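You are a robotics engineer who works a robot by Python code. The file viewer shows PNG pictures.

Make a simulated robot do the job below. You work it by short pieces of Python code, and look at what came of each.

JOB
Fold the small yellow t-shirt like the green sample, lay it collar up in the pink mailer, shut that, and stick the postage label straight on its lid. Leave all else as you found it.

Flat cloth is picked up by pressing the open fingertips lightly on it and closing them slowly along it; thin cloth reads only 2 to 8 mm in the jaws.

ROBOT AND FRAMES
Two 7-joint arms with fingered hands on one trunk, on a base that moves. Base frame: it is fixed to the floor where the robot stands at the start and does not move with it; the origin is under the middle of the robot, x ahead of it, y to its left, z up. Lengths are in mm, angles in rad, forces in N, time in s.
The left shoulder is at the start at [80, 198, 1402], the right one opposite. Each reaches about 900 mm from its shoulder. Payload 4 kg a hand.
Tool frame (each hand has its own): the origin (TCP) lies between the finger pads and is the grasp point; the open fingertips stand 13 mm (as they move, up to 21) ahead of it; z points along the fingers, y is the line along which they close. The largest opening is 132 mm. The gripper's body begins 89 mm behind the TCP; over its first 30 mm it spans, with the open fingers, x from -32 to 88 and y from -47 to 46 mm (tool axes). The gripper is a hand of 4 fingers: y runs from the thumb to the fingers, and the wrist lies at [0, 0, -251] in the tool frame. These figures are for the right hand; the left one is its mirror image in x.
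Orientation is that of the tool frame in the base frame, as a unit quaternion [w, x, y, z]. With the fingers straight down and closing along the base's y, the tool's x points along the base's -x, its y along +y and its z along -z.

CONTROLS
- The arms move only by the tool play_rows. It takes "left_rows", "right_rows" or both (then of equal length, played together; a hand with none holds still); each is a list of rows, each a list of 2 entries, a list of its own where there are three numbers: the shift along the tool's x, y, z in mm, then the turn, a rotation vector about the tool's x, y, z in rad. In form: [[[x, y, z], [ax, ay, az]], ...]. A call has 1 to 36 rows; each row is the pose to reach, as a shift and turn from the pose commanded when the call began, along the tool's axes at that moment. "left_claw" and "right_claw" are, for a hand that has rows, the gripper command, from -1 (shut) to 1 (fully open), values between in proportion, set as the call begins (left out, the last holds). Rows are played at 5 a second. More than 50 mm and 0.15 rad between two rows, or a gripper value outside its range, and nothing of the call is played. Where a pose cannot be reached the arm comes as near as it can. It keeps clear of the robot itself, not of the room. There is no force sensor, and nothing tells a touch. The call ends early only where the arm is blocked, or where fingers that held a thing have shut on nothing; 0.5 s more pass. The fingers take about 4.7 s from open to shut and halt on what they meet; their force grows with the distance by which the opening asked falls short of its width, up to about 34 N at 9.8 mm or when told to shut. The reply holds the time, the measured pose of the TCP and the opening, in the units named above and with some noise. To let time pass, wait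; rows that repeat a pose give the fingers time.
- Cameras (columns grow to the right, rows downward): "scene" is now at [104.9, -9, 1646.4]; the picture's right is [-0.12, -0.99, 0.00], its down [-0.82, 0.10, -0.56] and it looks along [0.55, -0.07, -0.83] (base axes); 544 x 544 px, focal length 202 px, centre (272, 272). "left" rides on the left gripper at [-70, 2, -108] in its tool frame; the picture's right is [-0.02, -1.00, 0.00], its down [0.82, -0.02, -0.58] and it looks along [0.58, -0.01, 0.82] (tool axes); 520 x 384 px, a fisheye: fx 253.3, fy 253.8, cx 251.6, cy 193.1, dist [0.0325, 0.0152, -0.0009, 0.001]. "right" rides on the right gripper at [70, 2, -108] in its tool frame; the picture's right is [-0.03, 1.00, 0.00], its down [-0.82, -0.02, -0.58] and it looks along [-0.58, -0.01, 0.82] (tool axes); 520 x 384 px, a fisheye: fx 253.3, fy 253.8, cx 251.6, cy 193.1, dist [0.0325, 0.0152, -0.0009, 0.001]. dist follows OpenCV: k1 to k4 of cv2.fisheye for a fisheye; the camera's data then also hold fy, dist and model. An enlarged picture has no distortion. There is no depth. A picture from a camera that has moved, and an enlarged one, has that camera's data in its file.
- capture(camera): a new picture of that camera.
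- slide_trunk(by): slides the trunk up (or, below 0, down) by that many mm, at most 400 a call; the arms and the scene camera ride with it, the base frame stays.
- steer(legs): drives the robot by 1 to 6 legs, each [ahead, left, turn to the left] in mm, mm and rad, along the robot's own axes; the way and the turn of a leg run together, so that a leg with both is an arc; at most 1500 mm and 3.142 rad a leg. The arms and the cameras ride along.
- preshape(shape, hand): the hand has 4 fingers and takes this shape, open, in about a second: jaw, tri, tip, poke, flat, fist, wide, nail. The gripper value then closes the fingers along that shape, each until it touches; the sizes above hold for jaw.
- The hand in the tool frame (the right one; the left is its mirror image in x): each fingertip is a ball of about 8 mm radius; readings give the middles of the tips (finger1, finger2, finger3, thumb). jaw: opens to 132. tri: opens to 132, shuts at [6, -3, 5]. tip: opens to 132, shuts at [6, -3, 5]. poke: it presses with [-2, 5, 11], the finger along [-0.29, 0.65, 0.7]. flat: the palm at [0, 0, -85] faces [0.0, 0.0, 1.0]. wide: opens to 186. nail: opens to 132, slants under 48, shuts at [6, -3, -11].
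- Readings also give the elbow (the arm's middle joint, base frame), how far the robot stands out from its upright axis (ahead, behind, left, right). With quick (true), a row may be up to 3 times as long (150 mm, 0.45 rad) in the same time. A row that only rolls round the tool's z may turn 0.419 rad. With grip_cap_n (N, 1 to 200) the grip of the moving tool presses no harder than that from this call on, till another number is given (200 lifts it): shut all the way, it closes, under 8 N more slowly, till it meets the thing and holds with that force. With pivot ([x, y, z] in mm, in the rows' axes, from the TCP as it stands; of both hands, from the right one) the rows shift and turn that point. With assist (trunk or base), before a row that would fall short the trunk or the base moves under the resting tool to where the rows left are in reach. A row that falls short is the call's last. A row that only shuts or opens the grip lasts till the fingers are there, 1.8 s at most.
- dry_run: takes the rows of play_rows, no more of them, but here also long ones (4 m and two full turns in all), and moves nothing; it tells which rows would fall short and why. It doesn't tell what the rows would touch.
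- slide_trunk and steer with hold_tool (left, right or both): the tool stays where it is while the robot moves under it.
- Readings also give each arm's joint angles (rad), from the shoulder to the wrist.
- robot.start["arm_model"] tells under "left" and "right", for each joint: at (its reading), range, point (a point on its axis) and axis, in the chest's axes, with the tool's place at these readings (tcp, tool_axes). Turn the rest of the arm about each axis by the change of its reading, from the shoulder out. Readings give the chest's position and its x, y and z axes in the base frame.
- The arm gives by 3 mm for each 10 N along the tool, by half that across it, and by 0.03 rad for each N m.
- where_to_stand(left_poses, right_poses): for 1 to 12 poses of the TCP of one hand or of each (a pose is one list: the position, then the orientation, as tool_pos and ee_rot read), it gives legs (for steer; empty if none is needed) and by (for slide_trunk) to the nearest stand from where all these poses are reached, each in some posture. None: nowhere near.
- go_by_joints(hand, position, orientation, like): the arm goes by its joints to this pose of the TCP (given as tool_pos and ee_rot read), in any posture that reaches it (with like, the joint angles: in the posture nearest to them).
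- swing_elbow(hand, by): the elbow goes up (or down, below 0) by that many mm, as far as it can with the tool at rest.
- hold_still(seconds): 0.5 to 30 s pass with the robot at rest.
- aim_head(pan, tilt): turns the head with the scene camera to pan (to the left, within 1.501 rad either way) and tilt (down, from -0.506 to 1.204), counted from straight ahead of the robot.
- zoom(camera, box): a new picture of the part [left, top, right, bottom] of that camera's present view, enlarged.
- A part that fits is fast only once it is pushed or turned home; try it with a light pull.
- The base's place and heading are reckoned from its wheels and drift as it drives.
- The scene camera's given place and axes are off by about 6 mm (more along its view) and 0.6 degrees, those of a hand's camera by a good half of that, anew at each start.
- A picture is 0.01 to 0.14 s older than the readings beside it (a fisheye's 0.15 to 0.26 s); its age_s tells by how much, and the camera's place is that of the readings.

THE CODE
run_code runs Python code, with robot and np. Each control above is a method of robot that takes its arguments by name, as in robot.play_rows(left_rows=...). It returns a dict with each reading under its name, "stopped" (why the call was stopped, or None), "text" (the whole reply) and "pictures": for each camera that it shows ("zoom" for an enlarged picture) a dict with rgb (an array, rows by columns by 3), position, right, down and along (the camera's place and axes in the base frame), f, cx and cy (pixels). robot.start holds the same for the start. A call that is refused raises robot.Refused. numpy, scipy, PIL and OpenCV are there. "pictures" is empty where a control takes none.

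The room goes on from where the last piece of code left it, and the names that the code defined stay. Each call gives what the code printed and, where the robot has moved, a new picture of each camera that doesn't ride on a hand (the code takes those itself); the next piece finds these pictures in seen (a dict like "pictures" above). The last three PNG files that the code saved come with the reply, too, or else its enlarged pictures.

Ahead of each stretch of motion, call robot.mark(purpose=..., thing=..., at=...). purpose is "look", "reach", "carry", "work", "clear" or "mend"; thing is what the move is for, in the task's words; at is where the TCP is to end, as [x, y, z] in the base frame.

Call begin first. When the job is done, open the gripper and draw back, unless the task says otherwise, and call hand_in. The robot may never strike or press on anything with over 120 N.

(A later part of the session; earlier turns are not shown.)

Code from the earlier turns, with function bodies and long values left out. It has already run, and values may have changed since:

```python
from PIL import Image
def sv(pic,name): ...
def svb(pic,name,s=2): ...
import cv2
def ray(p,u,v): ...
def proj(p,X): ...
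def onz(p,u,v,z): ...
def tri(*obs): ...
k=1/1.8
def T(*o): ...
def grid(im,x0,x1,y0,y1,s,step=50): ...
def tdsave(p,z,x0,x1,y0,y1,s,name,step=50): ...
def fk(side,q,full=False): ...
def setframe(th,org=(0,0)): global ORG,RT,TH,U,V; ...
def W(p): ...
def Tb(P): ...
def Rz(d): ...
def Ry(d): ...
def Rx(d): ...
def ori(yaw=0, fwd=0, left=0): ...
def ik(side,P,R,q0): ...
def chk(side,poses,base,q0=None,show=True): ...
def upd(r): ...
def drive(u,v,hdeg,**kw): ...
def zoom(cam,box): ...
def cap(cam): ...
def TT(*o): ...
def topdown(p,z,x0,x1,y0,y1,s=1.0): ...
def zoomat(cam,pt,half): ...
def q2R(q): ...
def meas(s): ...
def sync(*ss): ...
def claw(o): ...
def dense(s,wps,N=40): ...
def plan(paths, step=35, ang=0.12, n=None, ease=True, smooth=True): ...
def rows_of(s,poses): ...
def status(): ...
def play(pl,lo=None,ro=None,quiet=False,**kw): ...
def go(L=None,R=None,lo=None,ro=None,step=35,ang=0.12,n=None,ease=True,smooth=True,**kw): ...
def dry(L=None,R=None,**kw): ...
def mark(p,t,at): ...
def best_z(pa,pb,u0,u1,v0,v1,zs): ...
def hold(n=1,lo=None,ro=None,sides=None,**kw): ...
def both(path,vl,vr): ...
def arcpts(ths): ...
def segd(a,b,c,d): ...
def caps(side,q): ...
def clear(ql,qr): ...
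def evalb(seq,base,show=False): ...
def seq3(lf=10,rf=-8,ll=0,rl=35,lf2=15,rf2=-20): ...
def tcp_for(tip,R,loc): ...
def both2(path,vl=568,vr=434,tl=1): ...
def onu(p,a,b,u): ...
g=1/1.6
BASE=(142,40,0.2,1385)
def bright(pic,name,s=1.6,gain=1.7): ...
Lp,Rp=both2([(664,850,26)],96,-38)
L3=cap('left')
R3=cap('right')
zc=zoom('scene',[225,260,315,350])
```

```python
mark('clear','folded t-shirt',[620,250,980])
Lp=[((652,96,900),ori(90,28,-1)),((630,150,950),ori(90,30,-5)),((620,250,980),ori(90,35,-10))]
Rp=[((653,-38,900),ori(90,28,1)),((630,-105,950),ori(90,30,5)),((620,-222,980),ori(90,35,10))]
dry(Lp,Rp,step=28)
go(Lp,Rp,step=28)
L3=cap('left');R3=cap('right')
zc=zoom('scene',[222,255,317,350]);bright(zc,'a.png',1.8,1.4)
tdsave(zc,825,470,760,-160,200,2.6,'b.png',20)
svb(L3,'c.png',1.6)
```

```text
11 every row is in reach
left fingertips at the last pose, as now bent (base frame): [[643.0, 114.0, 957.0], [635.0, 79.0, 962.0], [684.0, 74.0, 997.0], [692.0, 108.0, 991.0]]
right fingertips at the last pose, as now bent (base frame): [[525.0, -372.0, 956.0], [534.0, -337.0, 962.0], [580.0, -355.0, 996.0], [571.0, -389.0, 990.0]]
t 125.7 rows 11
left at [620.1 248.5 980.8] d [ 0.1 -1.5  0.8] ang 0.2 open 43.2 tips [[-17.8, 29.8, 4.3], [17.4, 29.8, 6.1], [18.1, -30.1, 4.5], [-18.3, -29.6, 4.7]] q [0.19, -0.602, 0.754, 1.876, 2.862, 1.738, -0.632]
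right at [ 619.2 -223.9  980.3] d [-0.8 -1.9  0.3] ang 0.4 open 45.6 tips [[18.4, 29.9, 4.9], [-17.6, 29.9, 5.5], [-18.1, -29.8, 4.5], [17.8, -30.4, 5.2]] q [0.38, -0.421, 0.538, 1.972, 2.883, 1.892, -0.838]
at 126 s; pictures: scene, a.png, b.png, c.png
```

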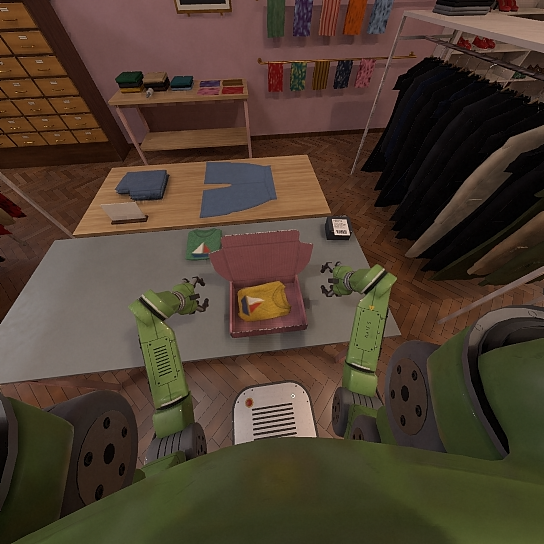

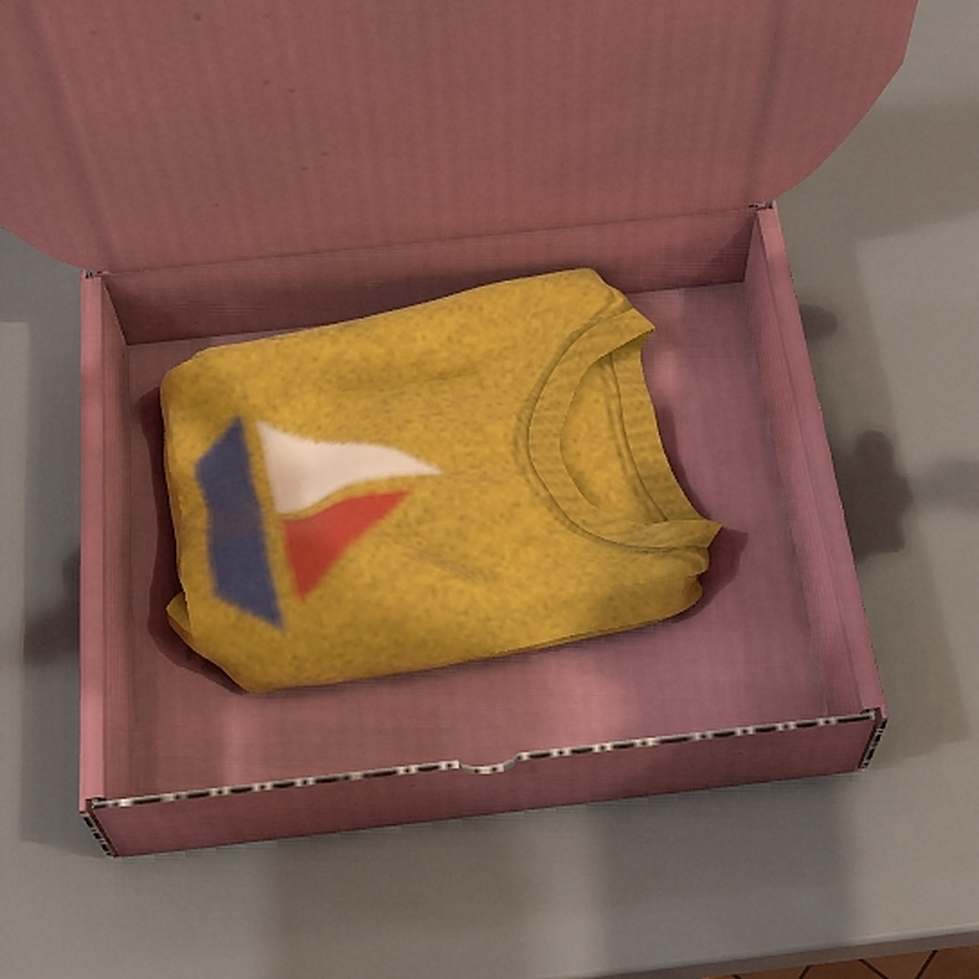

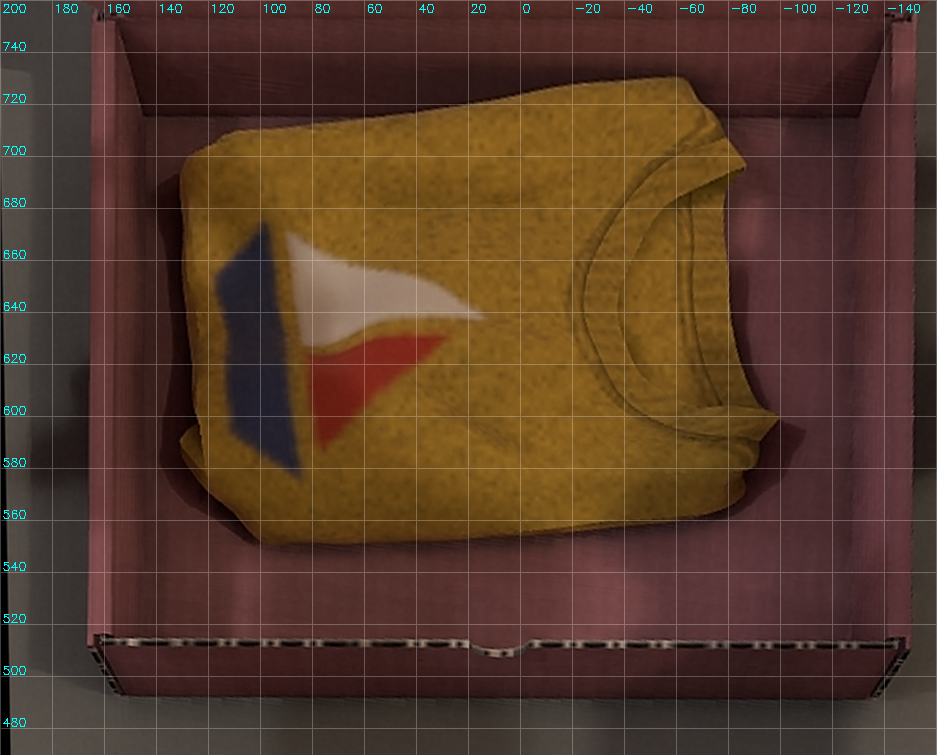

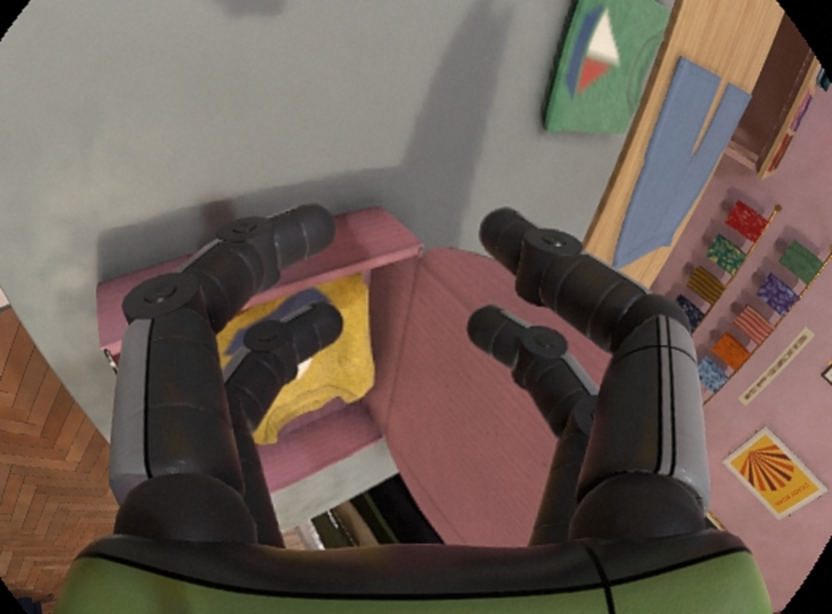

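```python
zsh=zc
zl=zoom('left',[120,120,300,300]); zr=zoom('right',[200,130,380,310])
def planeview(p,O,ax,ay,x0,x1,y0,y1,s):
    xs=np.arange(x0,x1,1/s); ys=np.arange(y1,y0,-1/s); X,Y=np.meshgrid(xs,ys)
    P=(np.array(O,float)+X[...,None]*np.array(ax,float)+Y[...,None]*np.array(ay,float))@RT.T+ORG-p['position']
    x,y,zz=P@p['right'],P@p['down'],P@p['along']
    if p.get('model')=='fisheye':
        r=np.hypot(x,y); t=np.arctan2(r,zz); kk=p['dist']; td=t*(1+kk[0]*t**2+kk[1]*t**4+kk[2]*t**6+kk[3]*t**8)
        u=p['cx']+p['f']*td*x/r; v=p['cy']+p['fy']*td*y/r
    else: u=p['cx']+p['f']*x/zz; v=p['cy']+p['f']*y/zz
    im=cv2.remap(p['rgb'],u.astype(np.float32),v.astype(np.float32),cv2.INTER_CUBIC); ov=im.copy()
    for x in range(int(np.ceil(x0/20)*20),int(x1),20):
        c=int((x-x0)*s); cv2.line(ov,(c,0),(c,im.shape[0]),(255,255,255),1); cv2.putText(im,str(x),(c+1,12),0,0.38,(0,255,255),1)
    for y in range(int(np.ceil(y0/20)*20),int(y1),20):
        c=int((y1-y)*s); cv2.line(ov,(0,c),(im.shape[1],c),(255,255,255),1); cv2.putText(im,str(y),(1,c-2),0,0.38,(0,255,255),1)
    return cv2.addWeighted(im,0.8,ov,0.2,0)
zlid=zoom('scene',[203,195,323,315])
Image.fromarray(planeview(zlid,(727,0,866),(0,-1,0),(0,0,1),-230,210,-20,310,2.4)).save('a.png')
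bright(zl,'b.png',1.6,1.4); bright(zr,'c.png',1.6,1.4)
```

```text
at 126 s; pictures: a.png, b.png, c.png
```

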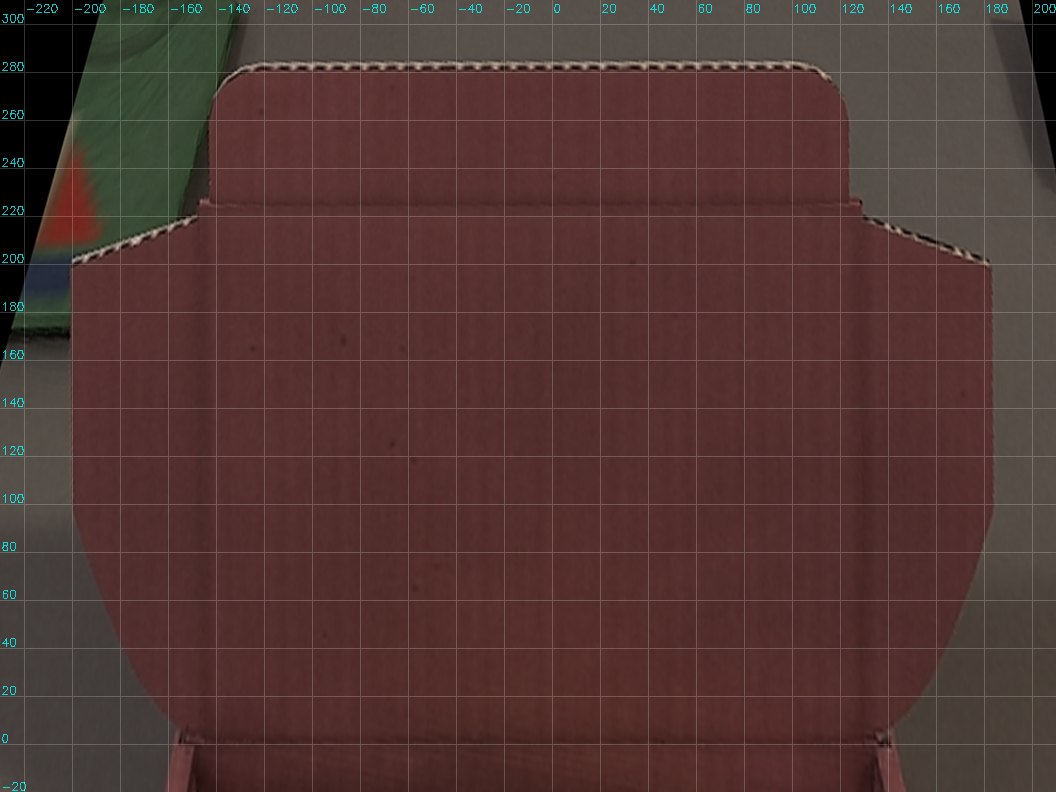

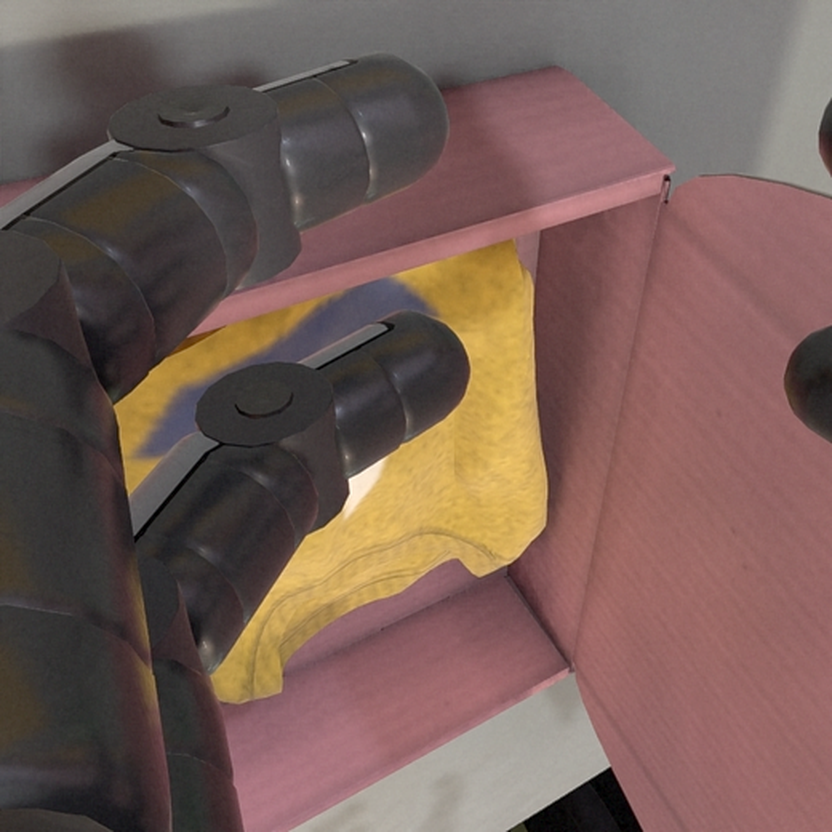

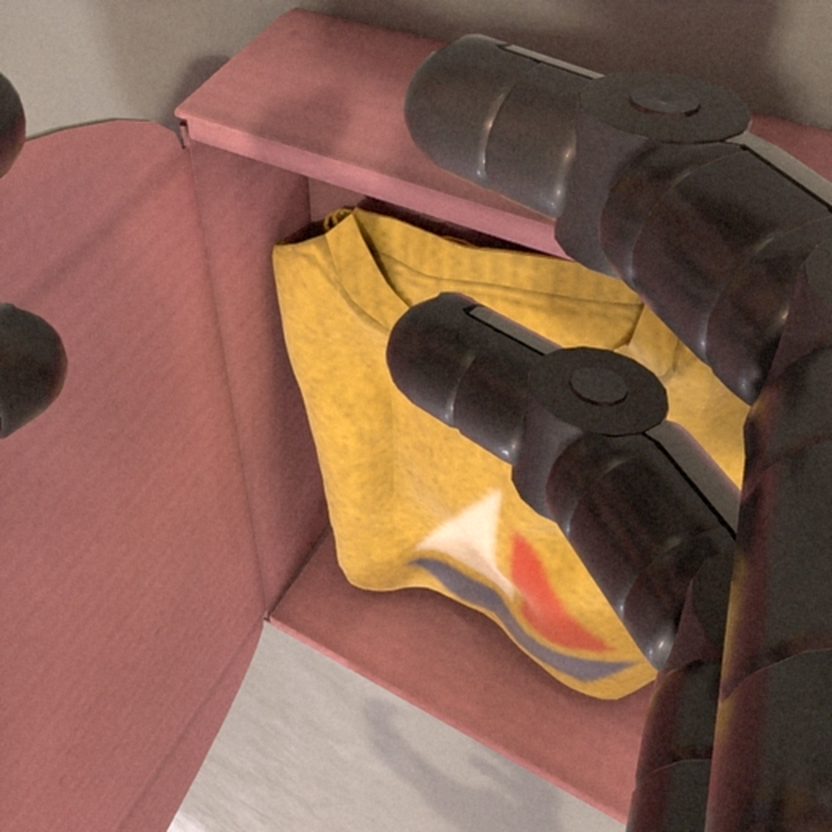

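```python
print('sail top',TT((zsh,441*k,472*k),(zr,499*g,489*g)))
print('white far corner',TT((zsh,257*k,420*k),(zr,412*g,554*g)))
print('red near corner',TT((zsh,300*k,603*k),(zr,615*g,650*g)))
print('hull near',TT((zsh,284*k,631*k),(zr,640*g,660*g),(zl,131*g,460*g)))
print('neck far',TT((zsh,655*k,329*k),(zr,356*g,208*g),(zl,478*g,576*g)))
print('neck near',TT((zsh,724*k,527*k),(zl,283*g,695*g)))
print('hinge L',TT((zsh,100*k,274*k),(zr,266*g,618*g),(zl,665*g,198*g)))
print('hinge R',TT((zsh,762*k,205*k),(zr,186*g,145*g),(zl,572*g,668*g)))
HU,HZ=726.,866.; VL,VR=148.,-125.
def lidframe(th):
    t=np.radians(th); s=np.array([-np.cos(t),0,np.sin(t)]); n=np.array([-np.sin(t),0,-np.cos(t)]); return s,n
def wingpose(side,th,phi,sg=172,d=31,tilt=15,off=0):
    s,n=lidframe(th); sg_=1 if side=='left' else -1; w=np.array([0,sg_,0.]); p=np.radians(phi)
    dd=w*np.cos(p)+n*np.sin(p); nn=-w*np.sin(p)+n*np.cos(p)
    ball=np.array([HU,VL if side=='left' else VR,HZ])+s*sg+dd*d+nn*off
    t=np.radians(tilt); z=-s*np.cos(t)-dd*np.sin(t); y=nn; x=np.cross(y,z)
    R=np.array([x,y,z]).T
    return ball-5*z,R
for th,phi in [(90,0),(90,50),(90,100),(60,95),(30,95)]:
    evalb([(wingpose('left',th,phi),wingpose('right',th,phi))],BASE,True)
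```

```text
sail top (array([629.8,  14. , 839.2]), [0.7, 0.7])
white far corner (array([665. ,  88.8, 837.3]), [0.0, 0.0])
red near corner (array([577.5,  75.4, 844.4]), [0.4, 0.4])
hull near (array([570. ,  85.3, 836.1]), [2.3, 2.3, 2.4])
neck far (array([694.6, -85.6, 823.4]), [2.0, 2.4, 1.4])
neck near (array([ 599.4, -100.9,  824.6]), [0.9, 0.9])
hinge L (array([727.5, 151.3, 867.4]), [2.2, 1.5, 1.7])
hinge R (array([ 725.3, -133.4,  866.9]), [3.7, 3.1, 2.1])
[ 726.   180.3 1042.8] [ 726.  -157.3 1042.8] err 0 0 clear 265 0.01 0.25 0.97 0.76 2.38 2.58 -0.95 | 0.13 0.27 0.91 0.80 2.29 2.68 -1.14
[ 701.3  168.8 1042.8] [ 701.3 -145.8 1042.8] err 0 0 clear 261 -0.07 -0.00 0.94 1.21 2.31 2.51 0.02 | 0.07 0.06 0.81 1.32 2.23 2.65 -0.21
[ 694.2  142.4 1042.8] [ 694.2 -119.4 1042.8] err 0 0 clear 135 -0.26 0.04 0.82 1.35 1.98 2.57 0.90 | -0.12 0.08 0.66 1.52 1.91 2.69 0.68
[ 609.7  145.2 1003.1] [ 609.7 -122.2 1003.1] err 0 0 clear 152 -0.44 -0.53 0.51 2.08 2.34 1.59 1.58 | -0.19 -0.49 0.33 2.23 2.52 1.55 1.38
[556.8 145.2 926.6] [ 556.8 -122.2  926.6] err 0 4 clear 152 -0.81 -0.54 -0.09 2.02 1.50 0.95 2.98 | -0.40 -0.58 -0.21 2.14 1.67 0.49 2.98
at 126 s; pictures: none, as the robot has not moved
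```

```python
VL,VR=147.5,-126.
def back(pose,d): return (pose[0]-d*pose[1][:,2],pose[1])
gl=wingpose('left',90,0); gr=wingpose('right',90,0)
Lp=[((665,235,1085),ori(90,18,-13)),back(gl,66)]; Rp=[((665,-212,1085),ori(90,18,13)),back(gr,66)]
dry(Lp,Rp,step=28)
mark('reach','mailer lid wings',gl[0])
go(Lp,Rp,lo=34,ro=34,step=28)
L3=cap('left');R3=cap('right')
svb(L3,'a.png',1.8);svb(R3,'b.png',1.8)
```

```text
8 every row is in reach
left fingertips at the last pose, as now bent (base frame): [[726.0, 41.0, 1098.0], [718.0, 7.0, 1106.0], [776.0, -7.0, 1107.0], [784.0, 27.0, 1098.0]]
right fingertips at the last pose, as now bent (base frame): [[631.0, -351.0, 1097.0], [640.0, -317.0, 1106.0], [698.0, -332.0, 1105.0], [690.0, -365.0, 1096.0]]
t 128.5 rows 8
left at [ 727.3  195.7 1106.1] d [ 1.3 -1.2 -0.5] ang 0.2 open 33.8 tips [[-18.7, 25.0, 4.9], [17.9, 25.2, 4.8], [18.5, -25.4, 5.8], [-17.6, -25.3, 5.0]] q [0.049, 0.258, 1.23, 0.565, 2.187, 2.813, -1.166]
right at [ 727.3 -176.1 1105.1] d [ 1.3 -0.8 -1.5] ang 1.1 open 34.6 tips [[18.2, 24.5, 4.4], [-18.1, 25.3, 5.6], [-18.1, -24.9, 5.4], [17.7, -24.3, 5.0]] q [0.157, 0.298, 1.218, 0.513, 2.105, 2.883, -1.335]
at 129 s; pictures: scene, a.png, b.png
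```

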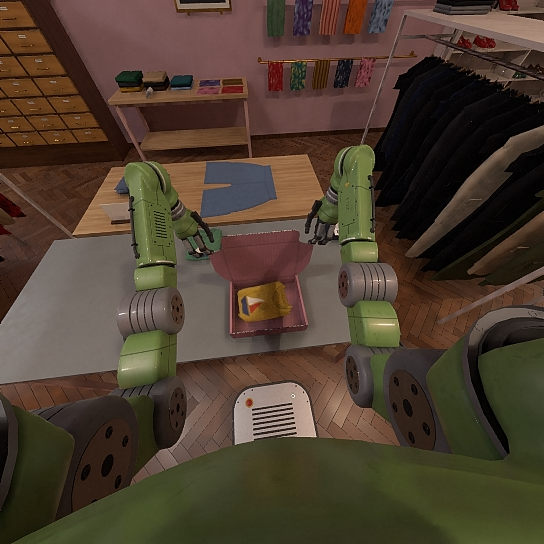

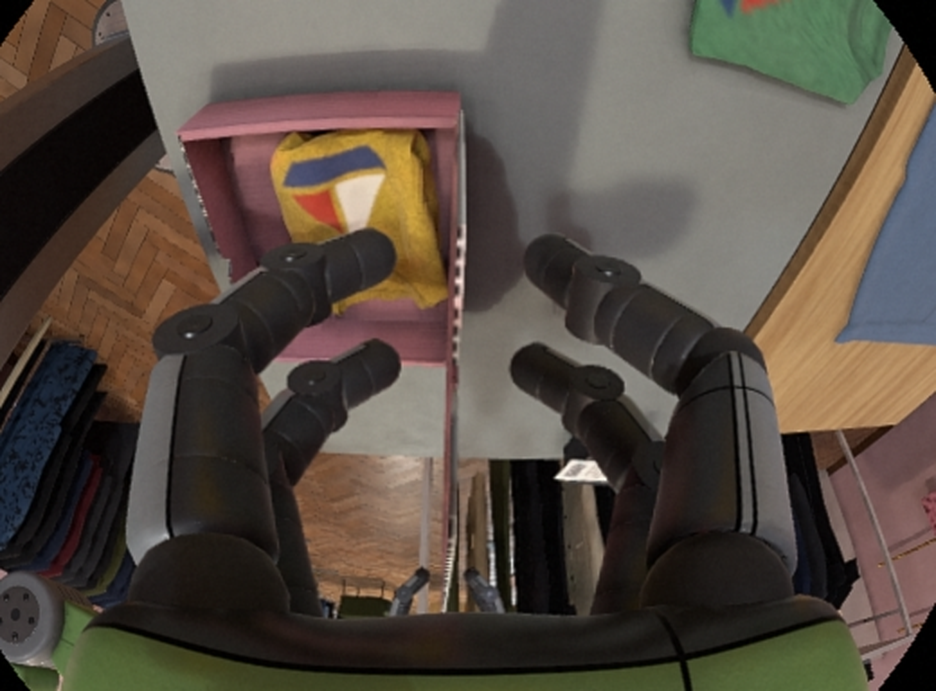

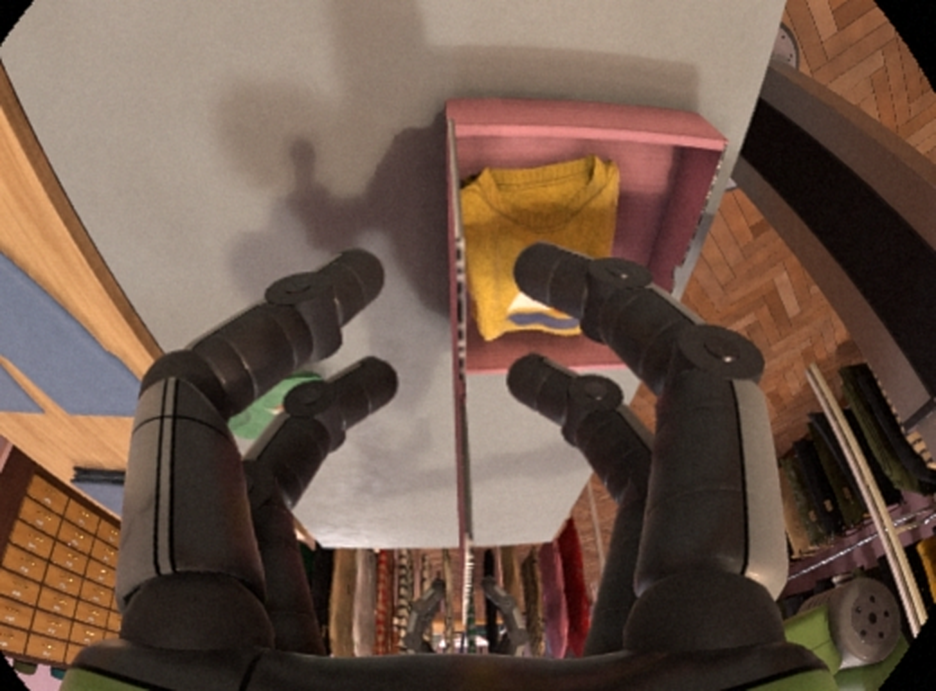

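```python
def wp(th,phi,tilt=15,**kw):
    a=wingpose('left',th,phi,tilt=tilt,**kw); b=wingpose('right',th,phi,tilt=tilt,**kw)
    return (a[0]+[0.0,1.0,0],a[1]),(b[0]+[-2.0,0.8,0],b[1])
a,b=wp(90,0)
go([a],[b],lo=20,ro=20,step=20)
hold(1,lo=5,ro=5)
seq=[wp(90,p,15+10*p/108) for p in (18,36,54,72,90,108)]
evalb(seq,BASE,True)
dry([s[0] for s in seq],[s[1] for s in seq],ang=0.1)
L3=cap('left');R3=cap('right')
svb(L3,'a.png',1.6);svb(R3,'b.png',1.6)
```

```text
t 129.8 rows 4
left at [ 726.7  179.  1042. ] d [ 0.7 -1.7 -0.8] ang 0.3 open 20.5 tips [[-18.0, 17.8, 5.4], [17.8, 16.3, 5.2], [18.2, -17.2, 4.7], [-18.8, -17.1, 5.3]] q [0.016, 0.19, 1.129, 0.635, 2.412, 2.536, -0.925]
right at [ 723.8 -158.5 1040.5] d [-0.2 -1.  -2.3] ang 1.1 open 19.2 tips [[18.7, 16.2, 4.7], [-17.9, 16.4, 5.0], [-17.8, -15.7, 5.2], [19.1, -16.8, 5.5]] q [0.124, 0.208, 1.121, 0.62, 2.342, 2.608, -1.082]
t 132.0 rows 1
left at [ 726.1  179.1 1042.8] d [ 0.1 -1.7 -0. ] ang 0.2 open 7.3 tips [[-18.4, 7.2, 4.2], [18.0, 6.9, 3.9], [17.5, -8.0, 3.1], [-18.1, -8.9, 3.9]] q [0.016, 0.187, 1.134, 0.635, 2.41, 2.539, -0.927]
right at [ 723.9 -158.4 1041.2] d [-0.1 -0.9 -1.6] ang 1.2 open 7.8 tips [[18.5, 5.8, 3.3], [-18.5, 6.7, 3.4], [-18.3, -6.9, 3.7], [17.1, -8.6, 2.7]] q [0.124, 0.208, 1.121, 0.62, 2.34, 2.609, -1.082]
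[ 716.   179.3 1042.8] [ 714.  -156.  1042.8] err 0 0 clear 265 0.02 0.08 1.08 0.85 2.48 2.47 -0.55 | 0.15 0.09 1.06 0.86 2.43 2.55 -0.73
[ 706.9  174.9 1042.7] [ 704.9 -151.6 1042.7] err 0 0 clear 265 -0.00 -0.03 1.06 1.06 2.49 2.42 -0.18 | 0.14 -0.01 1.02 1.09 2.46 2.50 -0.36
[ 699.5  167.7 1042.7] [ 697.5 -144.4 1042.7] err 0 0 clear 260 -0.05 -0.11 1.01 1.25 2.47 2.35 0.20 | 0.10 -0.10 0.97 1.30 2.45 2.42 0.03
[ 694.8  158.6 1042.6] [ 692.8 -135.3 1042.6] err 0 0 clear 231 -0.13 -0.16 0.96 1.38 2.38 2.29 0.59 | 0.02 -0.15 0.91 1.45 2.39 2.35 0.42
[ 693.   148.5 1042.6] [ 691.  -125.2 1042.6] err 0 0 clear 170 -0.24 -0.16 0.92 1.44 2.23 2.26 0.95 | -0.08 -0.16 0.86 1.53 2.26 2.31 0.80
[ 694.5  138.3 1042.5] [ 692.5 -115.  1042.5] err 0 0 clear 84 -0.34 -0.10 0.88 1.41 2.03 2.30 1.27 | -0.20 -0.13 0.82 1.53 2.07 2.32 1.13
22 every row is in reach
left fingertips at the last pose, as now bent (base frame): [[693.0, -39.0, 1032.0], [725.0, -37.0, 1047.0], [724.0, -22.0, 1047.0], [692.0, -23.0, 1032.0]]
right fingertips at the last pose, as now bent (base frame): [[636.0, -263.0, 1031.0], [664.0, -279.0, 1046.0], [657.0, -291.0, 1046.0], [628.0, -275.0, 1031.0]]
at 132 s; pictures: scene, a.png, b.png
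```

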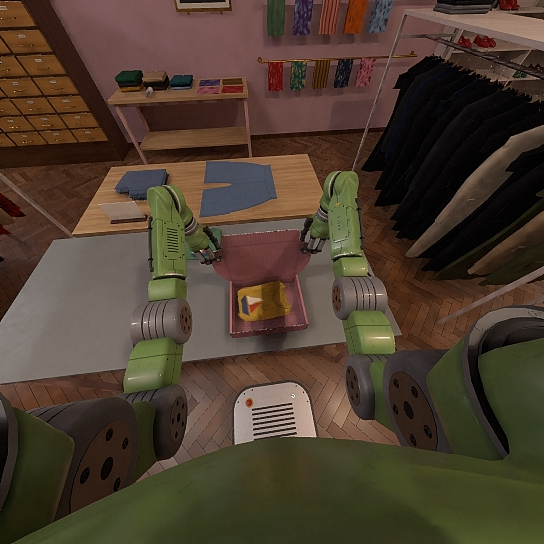

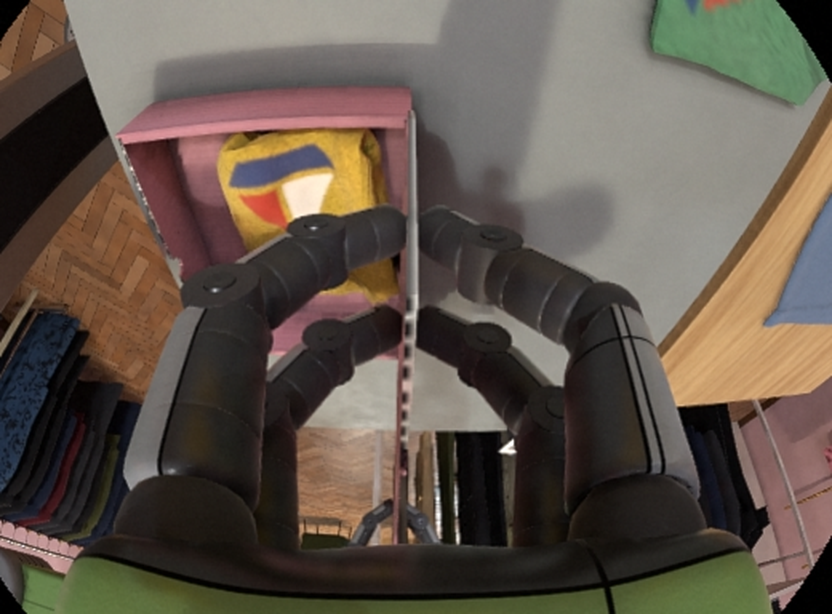

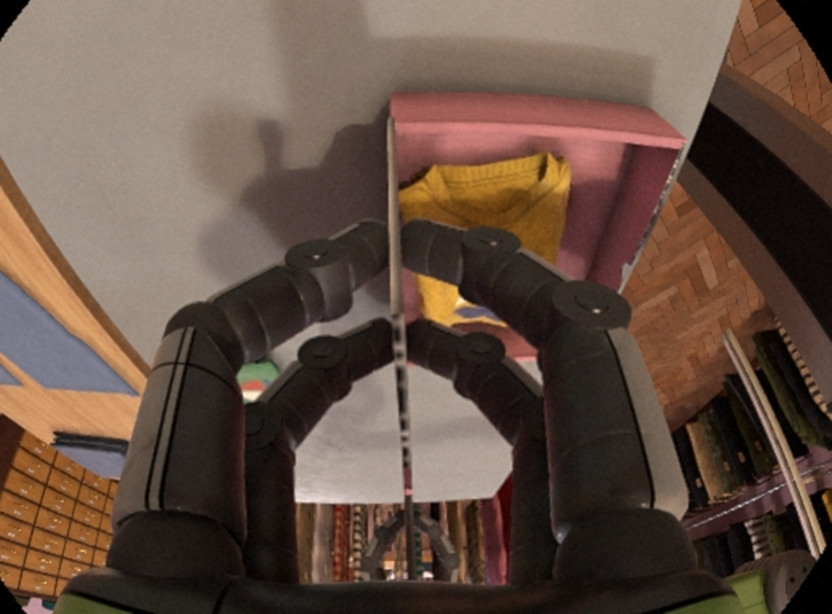

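```python
mark('work','mailer lid wings',seq[-1][0][0])
go([s[0] for s in seq[:3]],[s[1] for s in seq[:3]],ang=0.11)
L3=cap('left');R3=cap('right')
svb(L3,'a.png',1.6);svb(R3,'b.png',1.6)
zc=zoom('scene',[193,205,333,345]);bright(zc,'c.png',1.6,1.4)
```

```text
t 134.6 rows 10
left at [ 699.1  167.8 1043.4] d [-0.4  0.1  0.7] ang 0.3 open 7.3 tips [[-17.8, 2.8, 2.3], [17.7, 8.7, 4.1], [17.5, -6.1, 3.4], [-18.8, -11.0, 3.5]] q [-0.047, -0.129, 1.031, 1.283, 2.423, 2.403, 0.164]
right at [ 697.4 -146.8 1041.4] d [-0.1 -2.3 -1.3] ang 1.4 open 8.1 tips [[18.3, 4.4, 2.1], [-17.7, 8.0, 3.6], [-18.3, -6.9, 3.7], [17.9, -9.3, 3.1]] q [0.086, -0.096, 0.983, 1.307, 2.379, 2.503, -0.016]
at 135 s; pictures: scene, a.png, b.png, c.png
```

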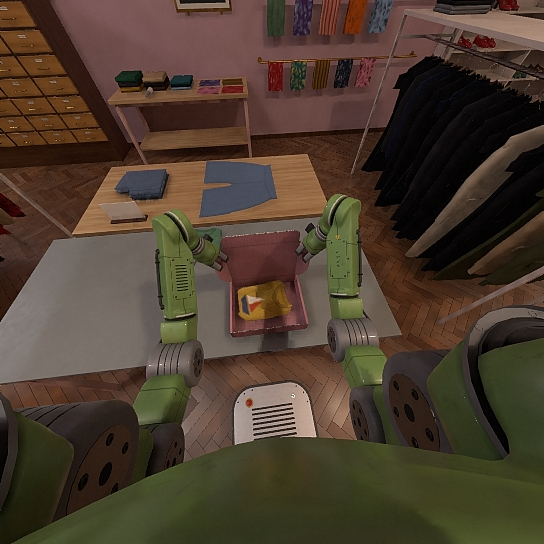

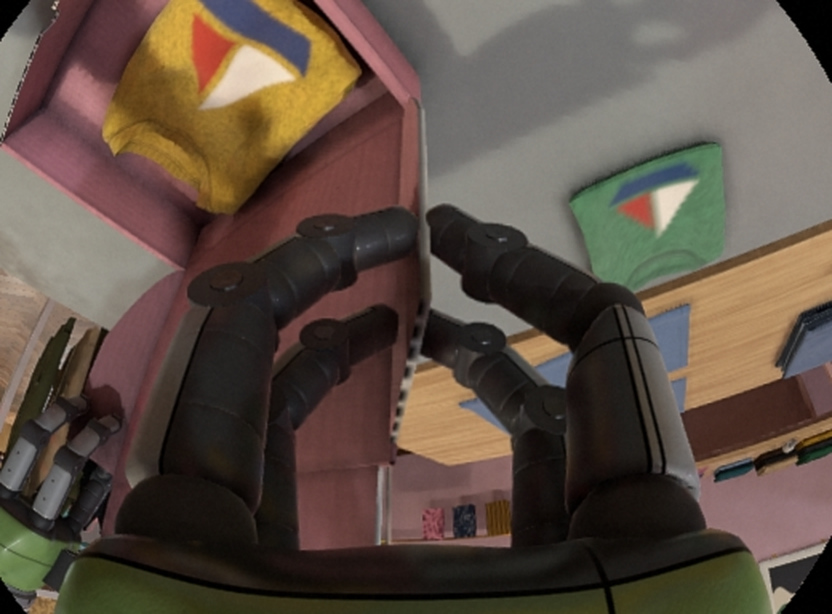

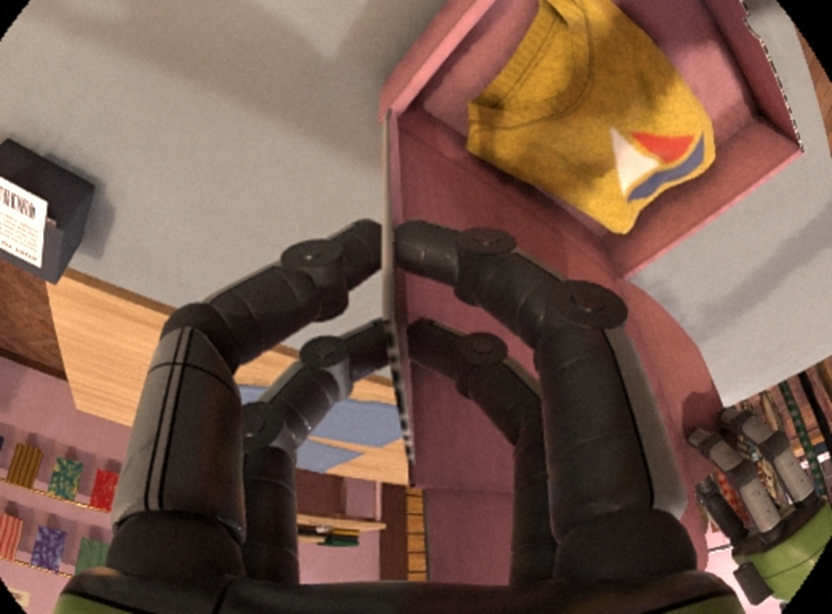

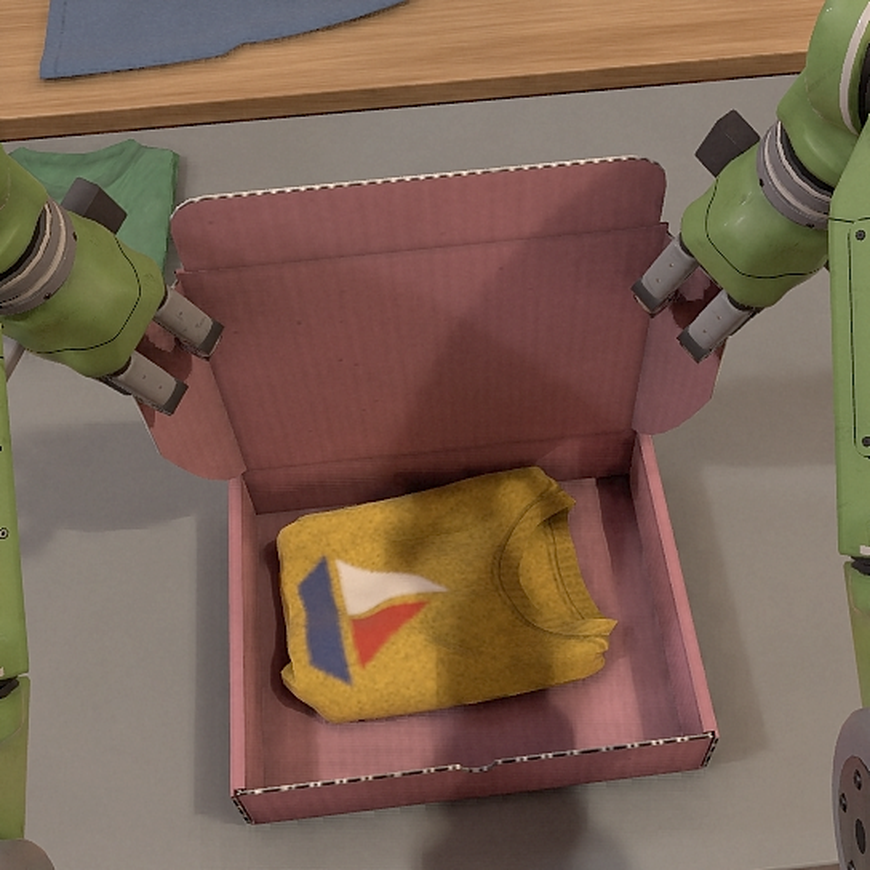

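```python
go([s[0] for s in seq[3:]],[s[1] for s in seq[3:]],ang=0.11)
L3=cap('left');R3=cap('right')
svb(L3,'a.png',1.6);svb(R3,'b.png',1.6)
zc=zoom('scene',[193,205,333,345]);bright(zc,'c.png',1.6,1.4)
```

```text
t 137.2 rows 10
left at [ 693.7  138.5 1043.2] d [-0.8  0.3  0.7] ang 0.3 open 6.2 tips [[-17.7, 4.7, 2.1], [18.4, 6.8, 3.6], [18.0, -7.6, 3.9], [-17.7, -10.4, 4.3]] q [-0.346, -0.112, 0.885, 1.45, 1.981, 2.36, 1.222]
right at [ 692.3 -117.  1040.9] d [-0.2 -2.1 -1.6] ang 1.1 open 8.1 tips [[18.2, 4.9, 3.1], [-17.8, 6.8, 3.1], [-17.9, -7.2, 3.8], [17.9, -9.3, 3.1]] q [-0.204, -0.11, 0.812, 1.555, 2.0, 2.409, 1.063]
at 138 s; pictures: scene, a.png, b.png, c.png
```

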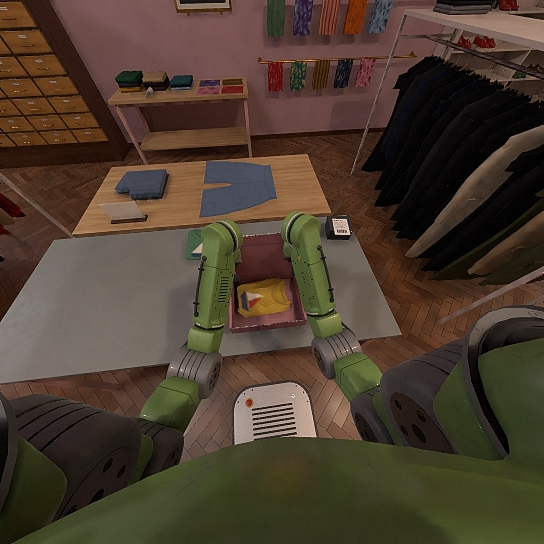

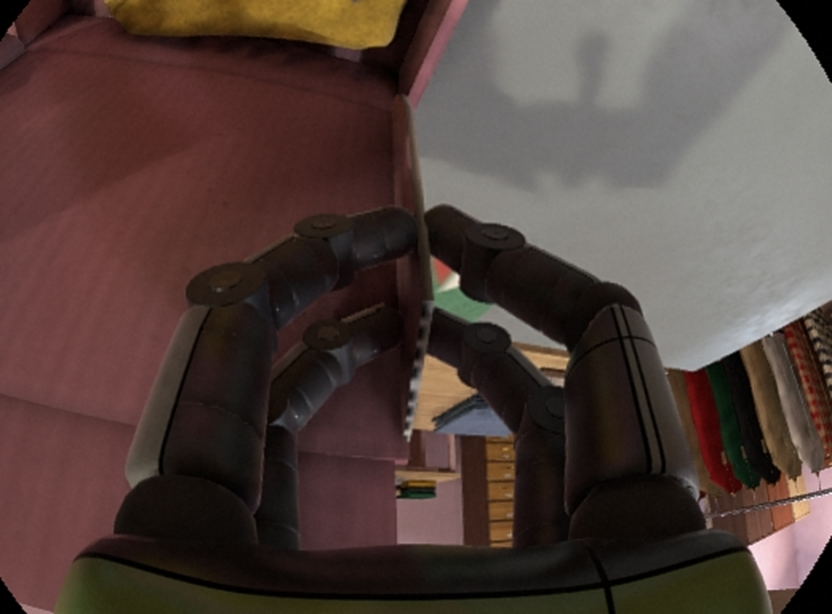

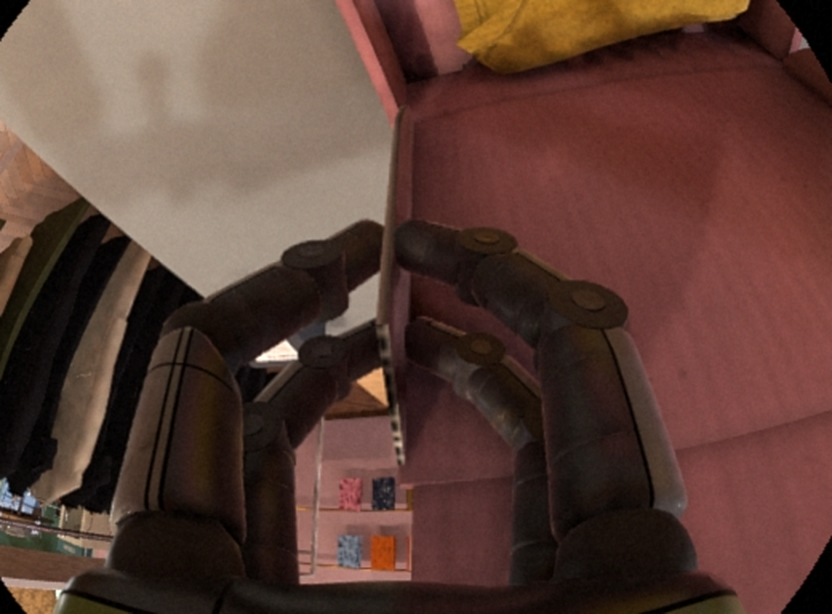

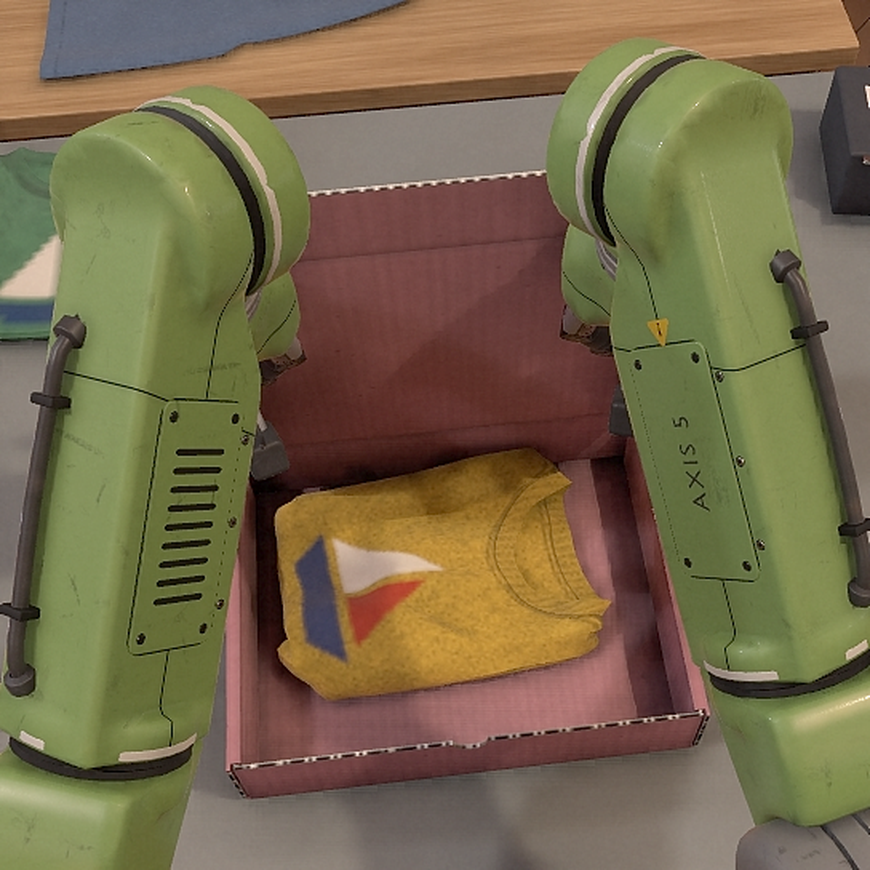

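```python
print('FL top',Tb(onz(zc,232*g,767*g,866)),'FR top',Tb(onz(zc,704*g,711*g,866)),'FL bot',Tb(onz(zc,245*g,798*g,802)),'FR bot',Tb(onz(zc,695*g,747*g,802)))
print('before: FL top',Tb(onz(zsh,88*k,801*k,866)),'FR top',Tb(onz(zsh,880*k,711*k,866)),'FL bot',Tb(onz(zsh,112*k,856*k,802)),Tb(onz(zsh,866*k,770*k,802)))
def ons(p,a,b,z): return Tb(onz(p,a,b,z))
print('L wing tip',ons(L3,431*g,303*g,1066),'L corner',ons(L3,405*g,458*g,1091),'L hinge',ons(L3,400*g,97*g,866))
print('R wing tip',ons(R3,381*g,325*g,1066),'R corner',ons(R3,403*g,483*g,1091),'R hinge',ons(R3,404*g,108*g,866))
print('crease in scene',ons(zc,310*g,262*g,1091),ons(zc,560*g,238*g,1091),'flap top',ons(zc,310*g,192*g,1149),ons(zc,545*g,173*g,1149))
print(meas('left')[0]+meas('left')[1]@[-18,0,5],meas('left')[0]+meas('left')[1]@[18,0,5])
```

```text
FL top [517.7 156.1 866. ] FR top [ 517.9 -137.7  866. ] FL bot [518.6 158.6 802. ] FR bot [ 516.6 -140.5  802. ]
before: FL top [501.5 156.  866. ] FR top [ 499.8 -138.9  866. ] FL bot [499.9 157.6 802. ] [ 497.7 -142.2  802. ]
L wing tip [ 660.2  134.2 1066. ] L corner [ 712.4  147.  1091. ] L hinge [729.1 148.8 866. ]
R wing tip [ 664.8 -112.4 1066. ] R corner [ 752.6 -138.1 1091. ] R hinge [ 730.  -129.2  866. ]
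crease in scene [ 719.4   73.5 1091. ] [ 720.2  -66.9 1091. ] flap top [ 715.7   66.7 1149. ] [ 714.5  -55.5 1149. ]
[ 680.2  134.1 1031. ] [ 711.2  144.2 1046.3]
at 138 s; pictures: none, as the robot has not moved
```

```python
mark('clear','mailer lid wings',[690,150,1043])
a,b=wp(90,92,25)
go([(a[0]+[-3,2,0],a[1])],[(b[0]+[-3,-2,0],b[1])],lo=50,ro=50,n=8,ease=False)
L3=cap('left');R3=cap('right')
svb(L3,'a.png',1.6);svb(R3,'b.png',1.6)
zc=zoom('scene',[193,205,333,345]);bright(zc,'c.png',1.6,1.4)
```

```text
t 139.7 rows 8
left at [ 689.4  148.1 1043.4] d [-0.5 -1.3  0.9] ang 0.3 open 50.5 tips [[-18.9, 32.2, 4.9], [18.0, 33.8, 5.4], [18.3, -32.2, 4.5], [-17.8, -33.4, 4.9]] q [-0.253, -0.176, 0.901, 1.522, 2.171, 2.302, 0.96]
right at [ 687.5 -127.1 1041.7] d [-0.4 -1.1 -0.8] ang 1.0 open 50.2 tips [[18.2, 32.3, 5.3], [-17.8, 32.3, 5.1], [-17.4, -33.0, 5.0], [18.9, -32.4, 4.9]] q [-0.103, -0.162, 0.829, 1.607, 2.19, 2.365, 0.792]
at 140 s; pictures: scene, a.png, b.png, c.png
```

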